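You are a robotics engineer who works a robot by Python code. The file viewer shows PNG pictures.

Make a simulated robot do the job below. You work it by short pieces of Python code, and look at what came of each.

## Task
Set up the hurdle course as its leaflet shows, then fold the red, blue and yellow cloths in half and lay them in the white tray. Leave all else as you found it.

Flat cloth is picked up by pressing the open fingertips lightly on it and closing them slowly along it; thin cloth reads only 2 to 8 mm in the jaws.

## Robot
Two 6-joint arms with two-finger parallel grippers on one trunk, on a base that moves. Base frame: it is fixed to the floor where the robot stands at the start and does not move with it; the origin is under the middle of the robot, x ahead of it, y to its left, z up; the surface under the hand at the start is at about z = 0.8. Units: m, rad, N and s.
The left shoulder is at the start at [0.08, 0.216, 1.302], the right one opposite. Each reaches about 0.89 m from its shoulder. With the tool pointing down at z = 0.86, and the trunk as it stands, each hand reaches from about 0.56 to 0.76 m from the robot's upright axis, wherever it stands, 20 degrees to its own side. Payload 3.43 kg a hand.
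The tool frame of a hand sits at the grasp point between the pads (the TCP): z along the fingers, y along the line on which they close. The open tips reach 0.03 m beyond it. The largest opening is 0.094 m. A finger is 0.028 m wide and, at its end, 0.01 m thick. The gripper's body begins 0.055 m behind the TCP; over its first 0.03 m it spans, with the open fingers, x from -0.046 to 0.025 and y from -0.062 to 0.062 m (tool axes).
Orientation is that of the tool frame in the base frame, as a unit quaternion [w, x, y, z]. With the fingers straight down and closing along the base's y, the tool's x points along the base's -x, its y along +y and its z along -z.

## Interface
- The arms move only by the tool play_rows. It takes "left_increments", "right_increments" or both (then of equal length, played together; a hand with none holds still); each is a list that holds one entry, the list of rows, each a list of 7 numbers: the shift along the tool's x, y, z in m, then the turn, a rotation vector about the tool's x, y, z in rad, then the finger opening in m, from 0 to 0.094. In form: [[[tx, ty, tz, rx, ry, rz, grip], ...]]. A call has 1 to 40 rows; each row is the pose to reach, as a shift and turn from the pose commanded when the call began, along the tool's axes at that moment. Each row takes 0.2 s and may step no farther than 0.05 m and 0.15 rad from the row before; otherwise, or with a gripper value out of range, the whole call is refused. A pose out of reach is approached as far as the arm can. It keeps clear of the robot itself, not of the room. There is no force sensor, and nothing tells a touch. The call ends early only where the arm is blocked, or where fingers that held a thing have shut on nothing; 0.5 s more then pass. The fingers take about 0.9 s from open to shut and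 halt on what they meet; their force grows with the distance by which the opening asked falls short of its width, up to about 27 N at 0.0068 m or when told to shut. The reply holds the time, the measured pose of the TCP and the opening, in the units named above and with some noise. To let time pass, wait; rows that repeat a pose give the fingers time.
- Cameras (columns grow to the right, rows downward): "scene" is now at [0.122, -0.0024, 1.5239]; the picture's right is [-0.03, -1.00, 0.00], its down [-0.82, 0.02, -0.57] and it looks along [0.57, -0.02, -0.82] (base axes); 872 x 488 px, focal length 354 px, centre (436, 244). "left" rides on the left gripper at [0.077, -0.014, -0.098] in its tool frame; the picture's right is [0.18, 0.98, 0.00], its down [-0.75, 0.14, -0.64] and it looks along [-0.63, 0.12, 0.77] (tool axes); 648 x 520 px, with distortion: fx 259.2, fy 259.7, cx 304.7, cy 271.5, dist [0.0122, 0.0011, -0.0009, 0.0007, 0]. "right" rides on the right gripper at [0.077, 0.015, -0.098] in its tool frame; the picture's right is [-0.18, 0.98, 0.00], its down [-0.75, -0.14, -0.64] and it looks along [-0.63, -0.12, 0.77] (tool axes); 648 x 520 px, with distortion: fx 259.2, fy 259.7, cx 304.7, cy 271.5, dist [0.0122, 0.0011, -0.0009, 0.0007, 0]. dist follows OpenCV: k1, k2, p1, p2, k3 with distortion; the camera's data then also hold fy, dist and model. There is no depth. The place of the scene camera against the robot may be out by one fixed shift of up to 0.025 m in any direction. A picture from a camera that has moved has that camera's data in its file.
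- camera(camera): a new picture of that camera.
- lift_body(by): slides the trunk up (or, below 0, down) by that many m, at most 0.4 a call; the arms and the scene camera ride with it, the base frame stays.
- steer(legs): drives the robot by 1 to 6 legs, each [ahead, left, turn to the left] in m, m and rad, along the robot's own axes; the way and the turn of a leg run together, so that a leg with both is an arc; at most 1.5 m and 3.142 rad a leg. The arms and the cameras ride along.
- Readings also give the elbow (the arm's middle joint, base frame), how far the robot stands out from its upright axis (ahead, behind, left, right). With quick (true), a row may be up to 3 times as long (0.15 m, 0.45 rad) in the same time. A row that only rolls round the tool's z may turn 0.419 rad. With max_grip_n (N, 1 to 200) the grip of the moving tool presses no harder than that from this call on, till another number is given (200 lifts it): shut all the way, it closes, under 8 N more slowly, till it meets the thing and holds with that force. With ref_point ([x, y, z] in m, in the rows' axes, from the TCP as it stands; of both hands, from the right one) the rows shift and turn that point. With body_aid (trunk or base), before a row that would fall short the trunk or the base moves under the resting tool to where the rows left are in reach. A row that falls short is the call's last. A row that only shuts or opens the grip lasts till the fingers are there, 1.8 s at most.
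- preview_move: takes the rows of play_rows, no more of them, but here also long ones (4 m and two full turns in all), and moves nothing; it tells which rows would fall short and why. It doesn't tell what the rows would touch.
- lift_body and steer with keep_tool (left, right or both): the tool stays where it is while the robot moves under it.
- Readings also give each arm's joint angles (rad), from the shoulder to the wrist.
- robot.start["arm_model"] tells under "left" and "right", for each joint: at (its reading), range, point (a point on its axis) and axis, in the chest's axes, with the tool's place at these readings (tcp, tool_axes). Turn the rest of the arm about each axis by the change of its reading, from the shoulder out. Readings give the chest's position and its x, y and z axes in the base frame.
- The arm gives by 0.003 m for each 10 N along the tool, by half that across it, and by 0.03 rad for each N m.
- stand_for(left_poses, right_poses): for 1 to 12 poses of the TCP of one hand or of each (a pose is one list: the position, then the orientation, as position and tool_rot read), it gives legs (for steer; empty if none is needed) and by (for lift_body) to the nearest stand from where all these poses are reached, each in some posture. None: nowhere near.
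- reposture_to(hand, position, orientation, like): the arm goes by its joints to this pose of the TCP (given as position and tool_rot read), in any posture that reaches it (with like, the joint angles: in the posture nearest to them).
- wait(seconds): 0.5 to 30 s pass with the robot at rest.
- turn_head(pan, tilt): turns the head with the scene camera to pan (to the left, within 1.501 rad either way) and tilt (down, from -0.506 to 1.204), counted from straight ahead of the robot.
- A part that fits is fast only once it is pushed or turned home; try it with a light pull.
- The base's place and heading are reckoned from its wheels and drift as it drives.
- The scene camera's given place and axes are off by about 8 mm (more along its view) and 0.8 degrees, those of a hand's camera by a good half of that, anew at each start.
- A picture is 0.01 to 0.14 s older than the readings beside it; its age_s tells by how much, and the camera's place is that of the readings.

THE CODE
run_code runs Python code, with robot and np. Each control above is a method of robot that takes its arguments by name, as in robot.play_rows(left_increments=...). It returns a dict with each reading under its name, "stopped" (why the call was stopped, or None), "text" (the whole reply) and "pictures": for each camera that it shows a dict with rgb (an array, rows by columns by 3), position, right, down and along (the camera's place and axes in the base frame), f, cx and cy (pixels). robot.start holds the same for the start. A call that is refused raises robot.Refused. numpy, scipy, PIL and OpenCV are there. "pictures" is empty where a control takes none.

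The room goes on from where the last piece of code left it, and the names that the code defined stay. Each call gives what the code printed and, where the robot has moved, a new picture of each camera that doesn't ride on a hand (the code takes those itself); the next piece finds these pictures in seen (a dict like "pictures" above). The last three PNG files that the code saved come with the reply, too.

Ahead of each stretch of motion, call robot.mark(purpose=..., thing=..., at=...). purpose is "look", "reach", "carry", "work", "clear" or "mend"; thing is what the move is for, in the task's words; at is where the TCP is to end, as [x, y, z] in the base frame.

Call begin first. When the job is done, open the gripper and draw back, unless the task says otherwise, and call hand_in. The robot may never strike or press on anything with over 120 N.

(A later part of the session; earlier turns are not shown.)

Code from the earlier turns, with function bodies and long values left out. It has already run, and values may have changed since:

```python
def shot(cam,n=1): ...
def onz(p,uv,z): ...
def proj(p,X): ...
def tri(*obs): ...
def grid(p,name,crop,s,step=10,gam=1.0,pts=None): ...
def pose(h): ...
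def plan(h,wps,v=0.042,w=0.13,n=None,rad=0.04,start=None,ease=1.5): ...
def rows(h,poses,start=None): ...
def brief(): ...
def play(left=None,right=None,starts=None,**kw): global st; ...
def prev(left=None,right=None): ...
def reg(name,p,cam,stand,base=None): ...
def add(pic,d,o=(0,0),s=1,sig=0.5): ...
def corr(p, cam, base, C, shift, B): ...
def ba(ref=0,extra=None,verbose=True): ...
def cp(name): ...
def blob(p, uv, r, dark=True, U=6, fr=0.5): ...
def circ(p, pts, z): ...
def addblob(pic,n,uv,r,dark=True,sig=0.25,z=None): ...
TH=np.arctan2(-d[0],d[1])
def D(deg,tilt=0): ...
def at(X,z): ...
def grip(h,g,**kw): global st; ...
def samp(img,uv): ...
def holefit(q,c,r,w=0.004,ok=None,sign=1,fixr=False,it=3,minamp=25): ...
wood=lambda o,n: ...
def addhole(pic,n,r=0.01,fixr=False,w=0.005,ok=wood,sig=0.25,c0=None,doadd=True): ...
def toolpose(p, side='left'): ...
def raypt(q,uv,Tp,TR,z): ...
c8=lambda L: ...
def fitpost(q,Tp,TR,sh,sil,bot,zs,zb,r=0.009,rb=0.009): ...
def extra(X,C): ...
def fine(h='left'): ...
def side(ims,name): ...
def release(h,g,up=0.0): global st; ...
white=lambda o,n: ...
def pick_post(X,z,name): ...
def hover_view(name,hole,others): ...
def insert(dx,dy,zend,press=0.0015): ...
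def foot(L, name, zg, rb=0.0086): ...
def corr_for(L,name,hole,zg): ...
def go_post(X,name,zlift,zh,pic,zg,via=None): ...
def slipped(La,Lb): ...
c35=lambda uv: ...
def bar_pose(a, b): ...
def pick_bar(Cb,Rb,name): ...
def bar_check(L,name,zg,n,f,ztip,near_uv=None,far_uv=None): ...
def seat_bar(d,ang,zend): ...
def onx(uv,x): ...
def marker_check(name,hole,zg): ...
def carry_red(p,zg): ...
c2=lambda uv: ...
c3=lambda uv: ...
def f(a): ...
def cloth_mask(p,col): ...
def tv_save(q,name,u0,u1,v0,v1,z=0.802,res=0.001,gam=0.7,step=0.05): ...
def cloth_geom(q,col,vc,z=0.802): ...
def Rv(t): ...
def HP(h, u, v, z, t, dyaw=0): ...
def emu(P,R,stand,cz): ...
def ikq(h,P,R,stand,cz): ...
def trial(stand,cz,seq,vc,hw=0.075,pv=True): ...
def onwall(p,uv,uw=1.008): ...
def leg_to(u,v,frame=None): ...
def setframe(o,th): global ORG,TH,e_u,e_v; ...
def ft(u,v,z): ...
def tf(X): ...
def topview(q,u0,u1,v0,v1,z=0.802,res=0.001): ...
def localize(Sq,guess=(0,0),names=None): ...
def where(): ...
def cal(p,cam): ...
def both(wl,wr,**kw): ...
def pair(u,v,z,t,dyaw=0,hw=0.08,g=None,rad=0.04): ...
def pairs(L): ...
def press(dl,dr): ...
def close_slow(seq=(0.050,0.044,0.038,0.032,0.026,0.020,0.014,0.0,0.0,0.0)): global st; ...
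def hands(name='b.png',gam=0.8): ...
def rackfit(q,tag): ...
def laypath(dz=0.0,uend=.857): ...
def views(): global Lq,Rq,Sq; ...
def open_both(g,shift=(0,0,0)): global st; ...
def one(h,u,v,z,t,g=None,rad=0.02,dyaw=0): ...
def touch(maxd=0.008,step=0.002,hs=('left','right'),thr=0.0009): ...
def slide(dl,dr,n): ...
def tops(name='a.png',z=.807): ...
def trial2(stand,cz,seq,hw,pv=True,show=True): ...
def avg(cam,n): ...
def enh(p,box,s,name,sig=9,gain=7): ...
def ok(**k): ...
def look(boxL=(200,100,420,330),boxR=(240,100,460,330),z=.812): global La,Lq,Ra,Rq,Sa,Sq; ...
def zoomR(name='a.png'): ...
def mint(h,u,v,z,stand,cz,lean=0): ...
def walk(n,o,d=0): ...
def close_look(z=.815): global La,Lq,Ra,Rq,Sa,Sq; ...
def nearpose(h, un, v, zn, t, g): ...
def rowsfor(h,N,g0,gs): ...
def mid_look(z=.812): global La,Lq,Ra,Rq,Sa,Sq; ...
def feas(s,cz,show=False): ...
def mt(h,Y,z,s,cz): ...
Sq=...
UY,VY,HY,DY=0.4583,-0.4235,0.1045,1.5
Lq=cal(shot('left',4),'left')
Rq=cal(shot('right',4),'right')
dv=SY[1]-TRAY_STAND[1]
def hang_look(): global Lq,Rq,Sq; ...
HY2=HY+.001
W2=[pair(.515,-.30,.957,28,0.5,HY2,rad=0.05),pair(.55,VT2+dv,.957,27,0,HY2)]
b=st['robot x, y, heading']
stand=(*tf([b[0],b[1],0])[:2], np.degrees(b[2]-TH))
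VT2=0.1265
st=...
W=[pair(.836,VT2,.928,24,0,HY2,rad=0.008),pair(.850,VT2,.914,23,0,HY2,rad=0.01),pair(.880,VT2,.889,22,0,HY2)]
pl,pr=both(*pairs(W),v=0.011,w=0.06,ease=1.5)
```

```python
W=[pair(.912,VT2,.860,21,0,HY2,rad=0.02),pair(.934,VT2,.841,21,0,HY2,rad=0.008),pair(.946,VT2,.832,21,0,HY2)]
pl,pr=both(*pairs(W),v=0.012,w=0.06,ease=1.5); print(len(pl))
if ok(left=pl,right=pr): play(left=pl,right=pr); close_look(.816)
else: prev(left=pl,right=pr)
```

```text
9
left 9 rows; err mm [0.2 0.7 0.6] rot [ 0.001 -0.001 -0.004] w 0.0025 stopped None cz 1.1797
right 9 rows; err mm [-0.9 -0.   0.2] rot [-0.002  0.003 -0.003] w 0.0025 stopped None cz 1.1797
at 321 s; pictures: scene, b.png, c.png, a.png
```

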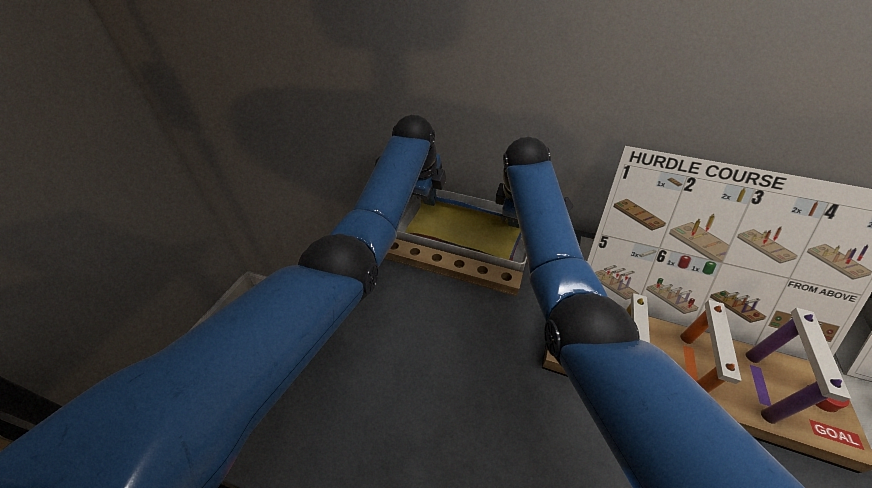

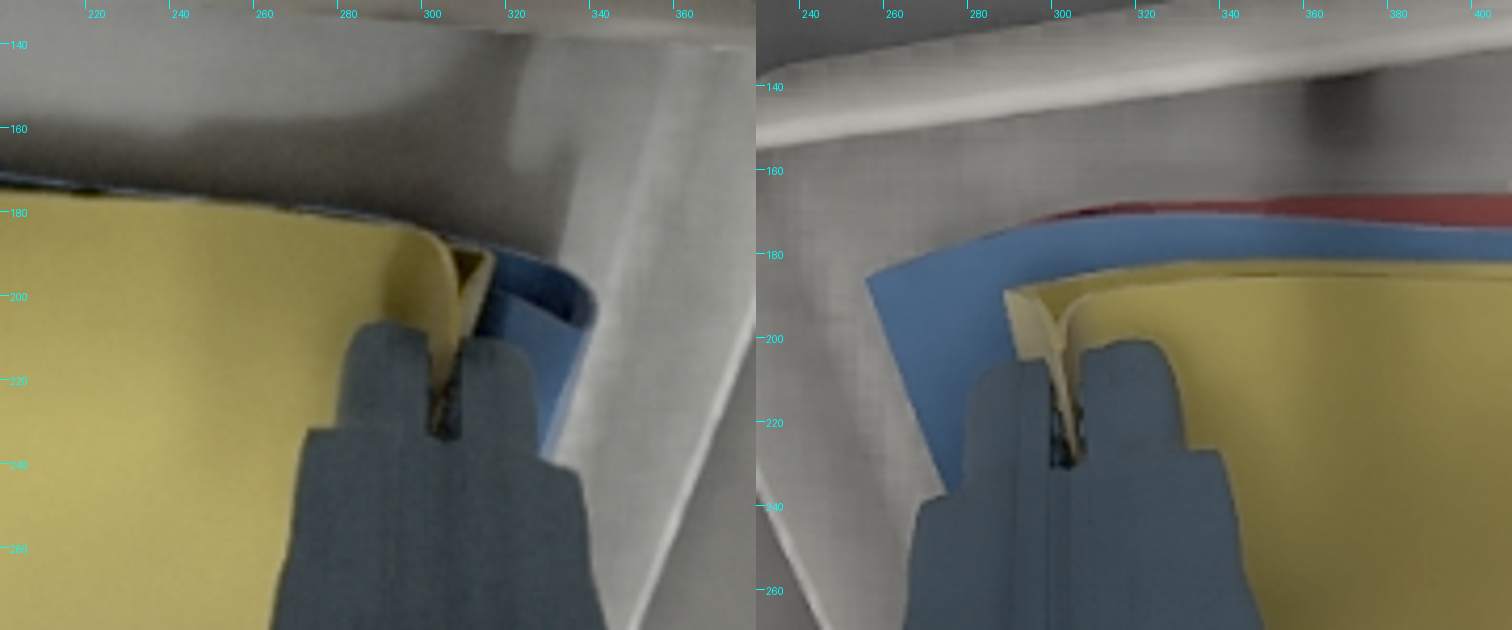

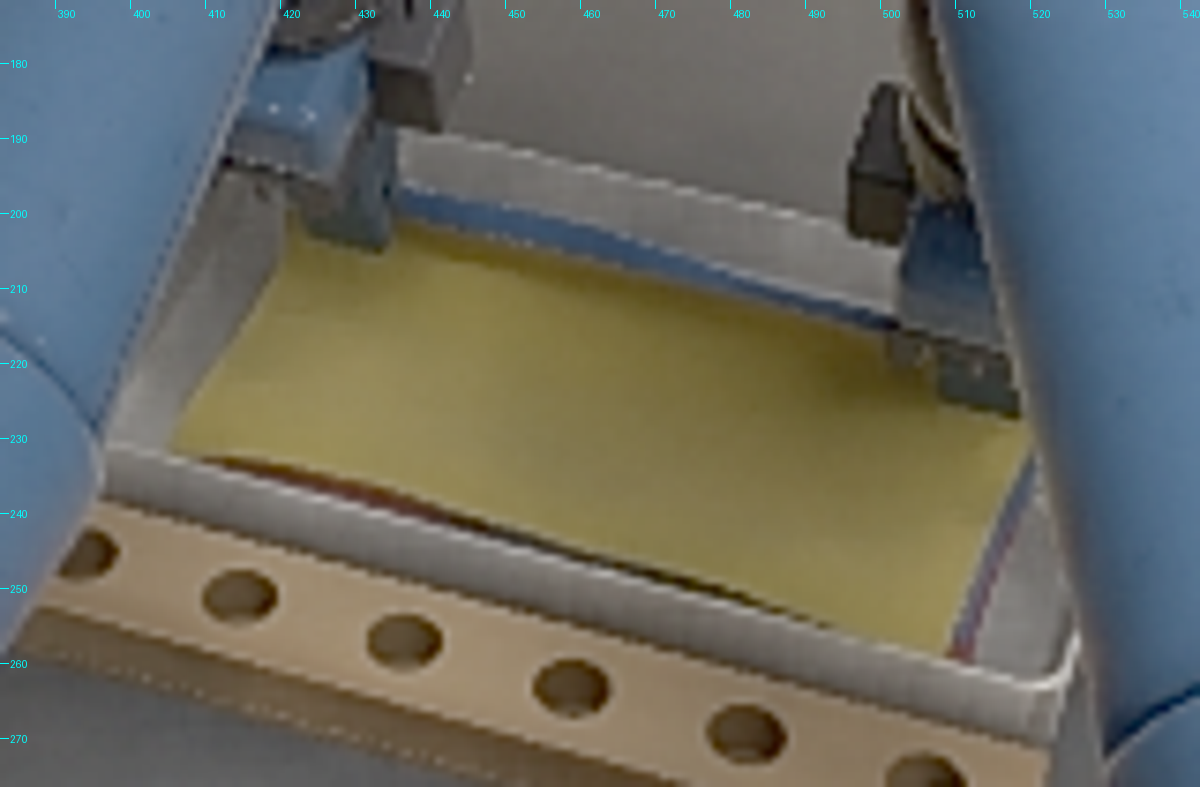

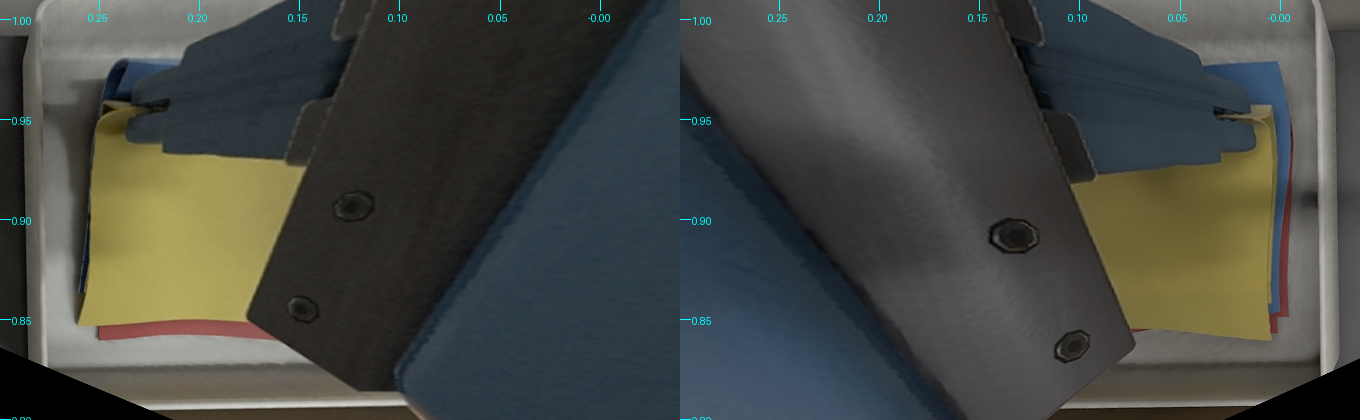

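```python
pl,pr=both(*pairs([pair(.953,VT2,.833,22,0,HY2)]),v=0.005,w=0.06,ease=1)
if ok(left=pl,right=pr):
    play(left=pl,right=pr)
    robot.mark(purpose='clear',thing='yellow cloth',at=[float(x) for x in ft(.80,VT2,.98)])
    open_both(0.013,shift=(0.003,0,0.001))
    W=[pair(.966,VT2,.838,26,0,HY2,g=.013,rad=0.003),pair(.966,VT2,.848,26,0,HY2,g=.013,rad=0.003),pair(.955,VT2,.872,24,0,HY2,g=.013)]
    pl,pr=both(*pairs(W),v=0.01,w=0.06,ease=1)
    if ok(left=pl,right=pr): play(left=pl,right=pr)
    else: prev(left=pl,right=pr)
    close_look(.82)
```

```text
left 3 rows; err mm [-0.  -0.4 -0.4] rot [0.002 0.002 0.006] w 0.0025 stopped None cz 1.1797
right 3 rows; err mm [ 0.8 -0.1  0.1] rot [-0.002  0.002  0.   ] w 0.0025 stopped None cz 1.1797
opened 0.0125 0.0125 None
left 6 rows; err mm [ 0.2 -0.2 -0.6] rot [-0.002 -0.003  0.004] w 0.0125 stopped None cz 1.1797
right 6 rows; err mm [-0.   0.2  0.3] rot [-0.003 -0.004  0.001] w 0.0125 stopped None cz 1.1797
at 325 s; pictures: scene, b.png, c.png, a.png
```

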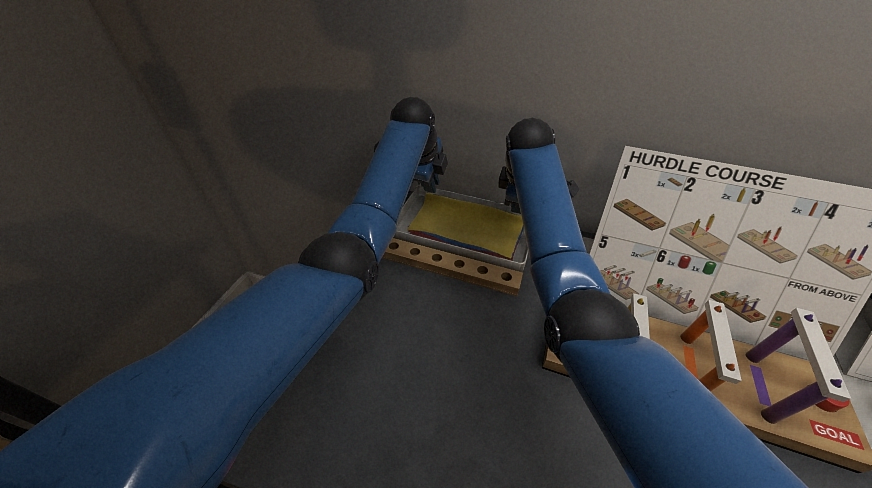

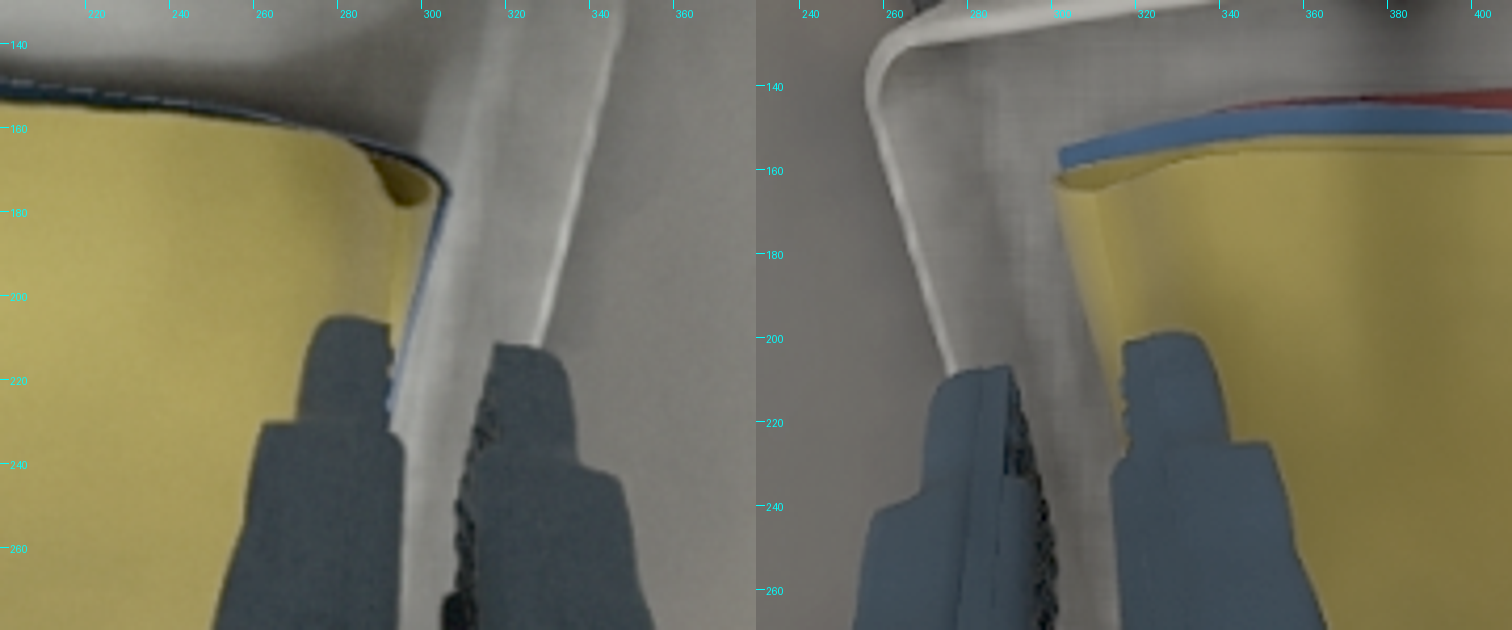

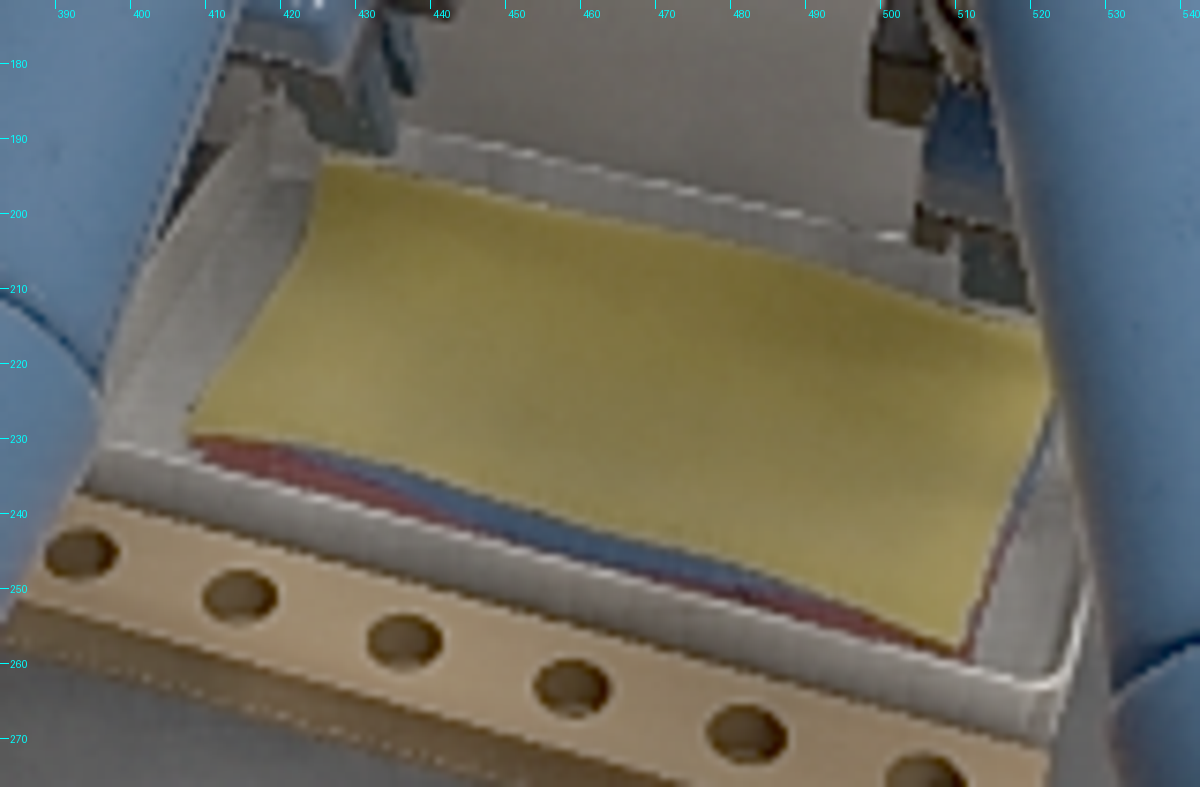

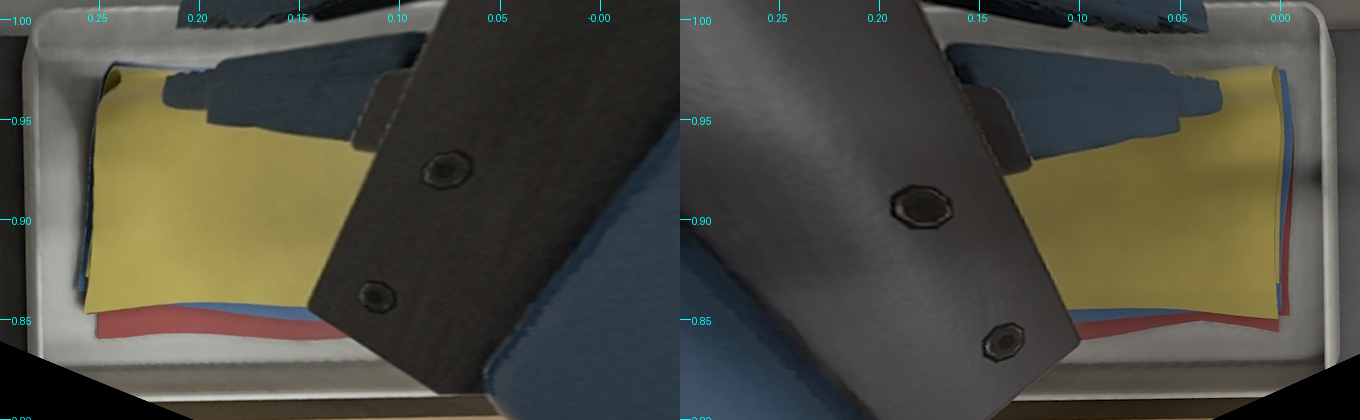

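```python
X,e=tri((Lq,(297,178)),(Sq,(425.6,193.5))); print('left fold top',tf(X).round(3),e)
X,e=tri((Rq,(303,164)),(Sq,(522.5,216))); print('right fold top',tf(X).round(3),e)
X,e=tri((Lq,proj(Lq,ft(.853,.257,.82)).ravel()[:2]),(Sq,(407.5,228.5))); print('near-left',tf(X).round(3),e)
print('far rim from scene at z .8355',tf(onz(Sq,(460,193.5),.8355)).round(3))
side([tv_save(Lq,None,.82,1.0,.19,.29,z=.816,res=0.0002,step=0.01,gam=.6),tv_save(Rq,None,.82,1.0,-.04,.06,z=.816,res=0.0002,step=0.01,gam=.6)],'a.png')
```

```text
left fold top [0.961 0.249 0.842] [0.0004, 0.0004]
right fold top [0.971 0.003 0.834] [0.0043, 0.0043]
near-left [0.853 0.254 0.815] [0.0019, 0.0019]
far rim from scene at z .8355 [1.001 0.171 0.836]
at 325 s; pictures: a.png
```

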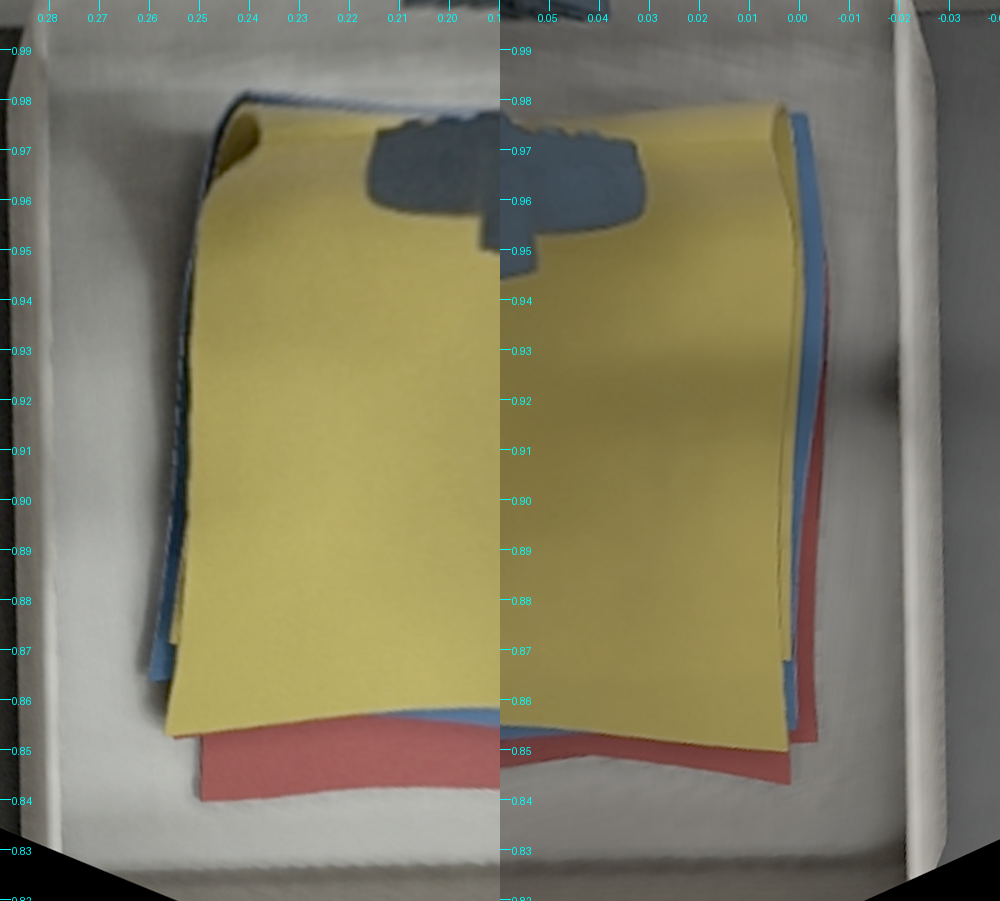

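```python
robot.mark(purpose='clear',thing='yellow cloth',at=[float(x) for x in ft(.77,VT2,1.01)])
W=[pair(.915,VT2,.925,27,0,HY2+.01,g=.04,rad=0.04),pair(.79,VT2+.01,.99,40,0,.15,g=.09)]
pl,pr=both(*pairs(W),v=0.032,w=0.1)
for h,sg in(('left',1),('right',-1)): print(ikq(h,*HP(h,.79,VT2+.01+sg*.15,.99,40),stand,1.18))
if ok(left=pl,right=pr):
    play(left=pl,right=pr); brief()
    Sq=cal(avg('scene',14),'scene'); Lq=cal(shot('left',5),'left'); Rq=cal(shot('right',5),'right')
    tops(z=.817)
    grid(Sq,'b.png',(520,130,872,480),3,20,0.6)
    grid(Sq,'c.png',(360,160,560,310),6,20,0.55)
else: prev(left=pl,right=pr)
```

```text
(array([ 0.12,  0.65,  0.  ,  1.97,  0.18, -1.93, -1.71]), np.float64(0.0), array([0.45, 0.24, 0.91]))
(array([-0.44,  0.64,  0.  ,  1.99, -0.4 , -1.99, -1.27]), np.float64(0.0), array([ 0.48, -0.12,  0.91]))
left 9 rows; err mm [ 0.3 -0.2  1. ] rot [ 0.006  0.002 -0.004] w 0.0895 stopped None cz 1.1797
right 9 rows; err mm [ 0.5 -0.9  0. ] rot [0.005 0.004 0.003] w 0.0896 stopped None cz 1.1797
t 327.0 stopped None chest z 1.1797 base [0.1703, -0.0113, 0.355]
  left [0.6908 0.4448 1.014 ] tf [0.771  0.2862 1.014 ] w 0.0895 q [0.11, 0.654, 0.0, 1.967, 0.176, -1.936, -1.716]
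  right [0.7539 0.1508 1.013 ] tf [ 0.771  -0.0145  1.013 ] w 0.0896 q [-0.433, 0.639, 0.0, 1.997, -0.393, -1.993, -1.271]
at 327 s; pictures: scene, a.png, b.png, c.png
```

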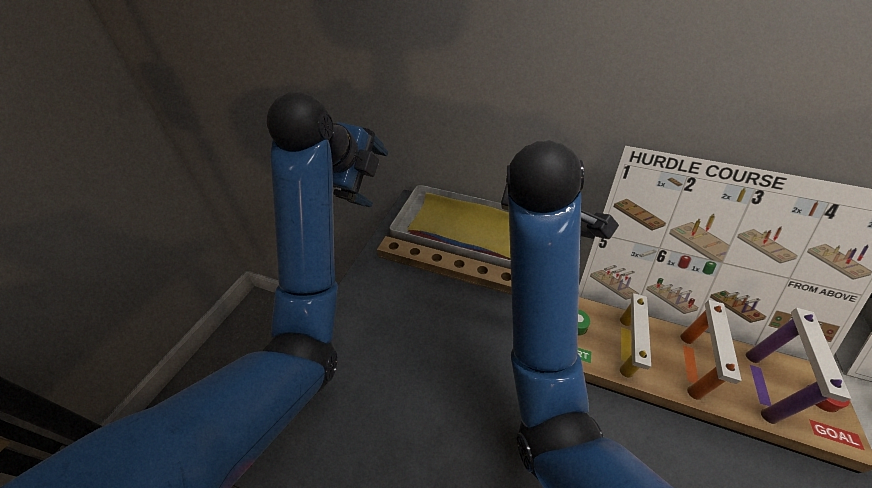

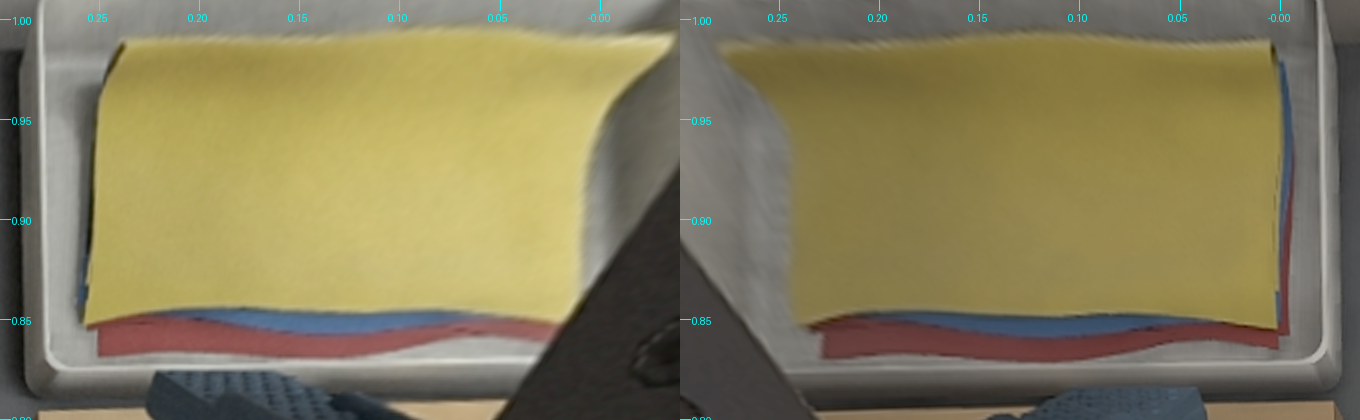

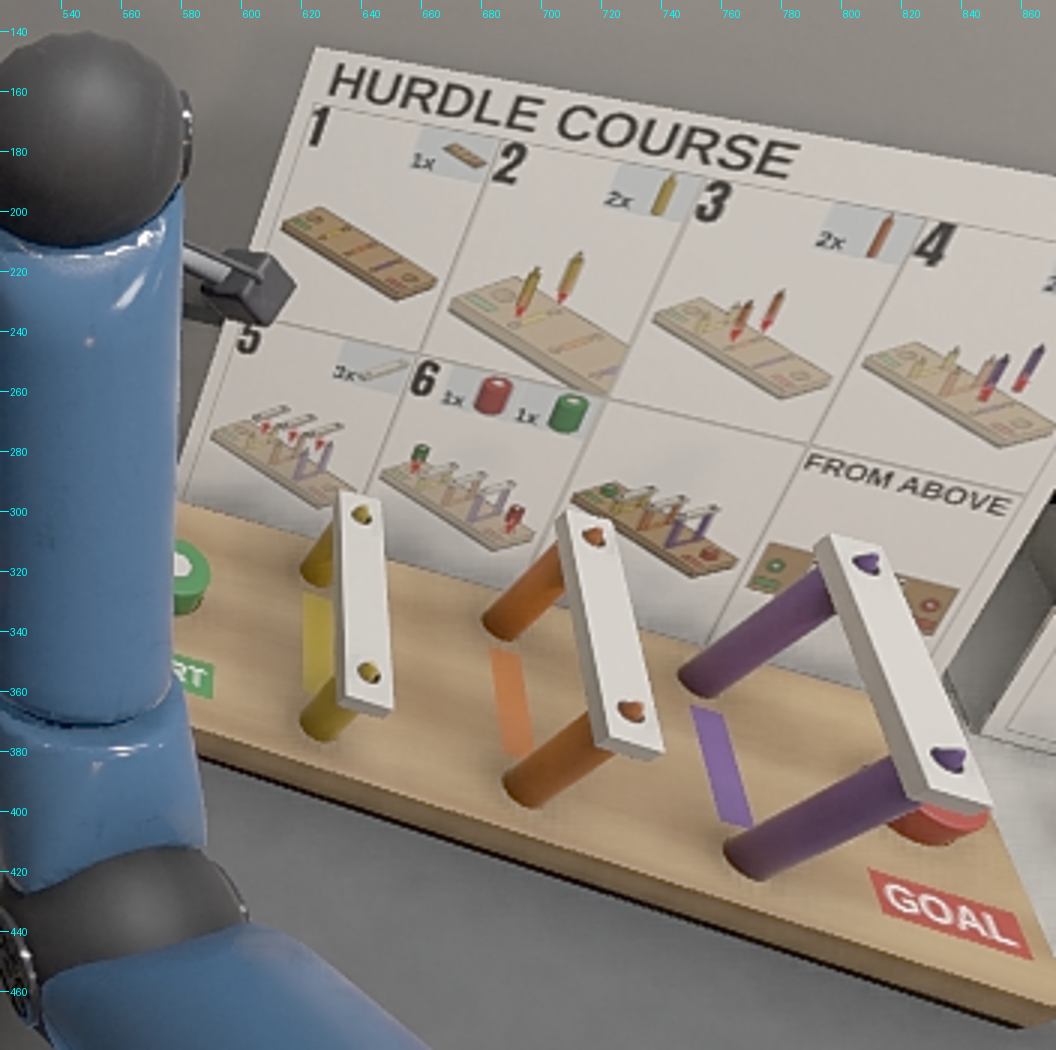

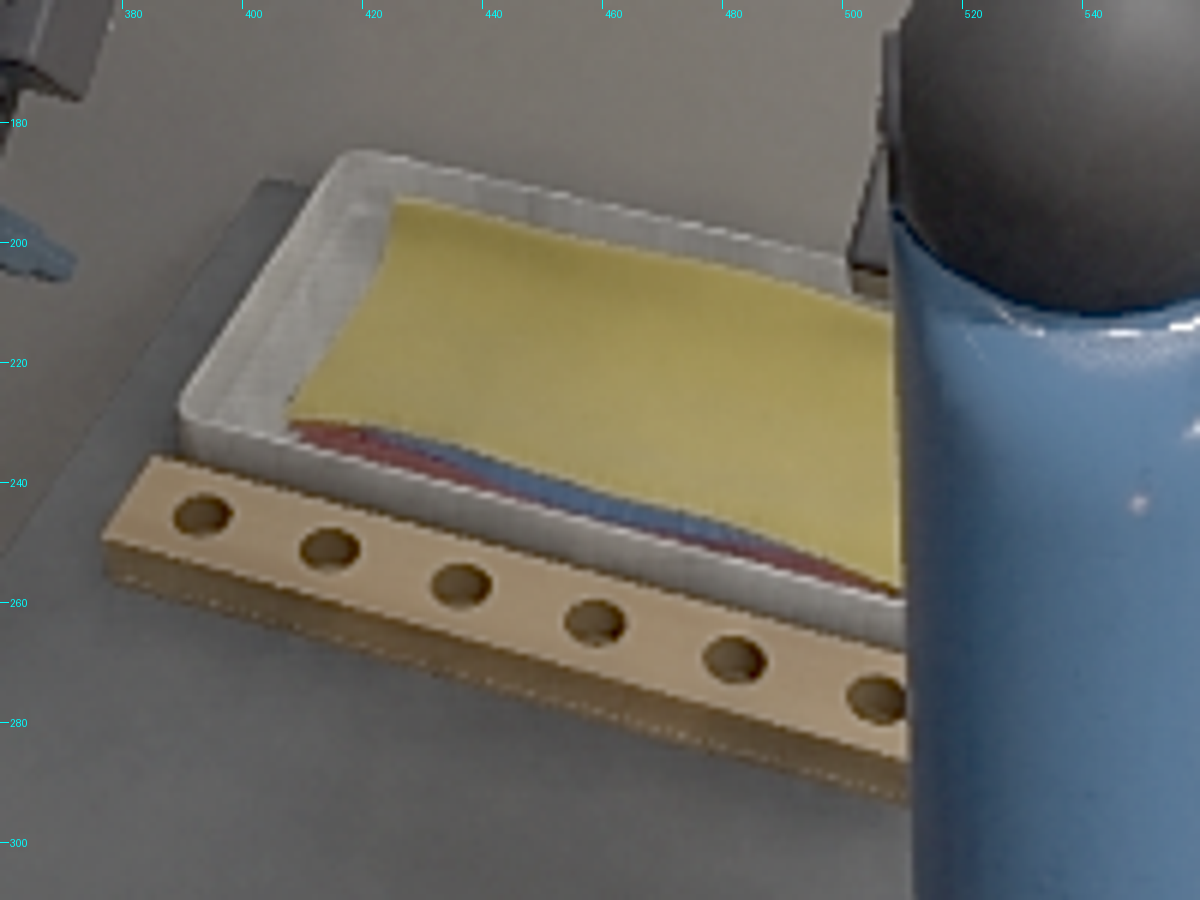

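Request:
hand_in()

```text
Handed in.
```

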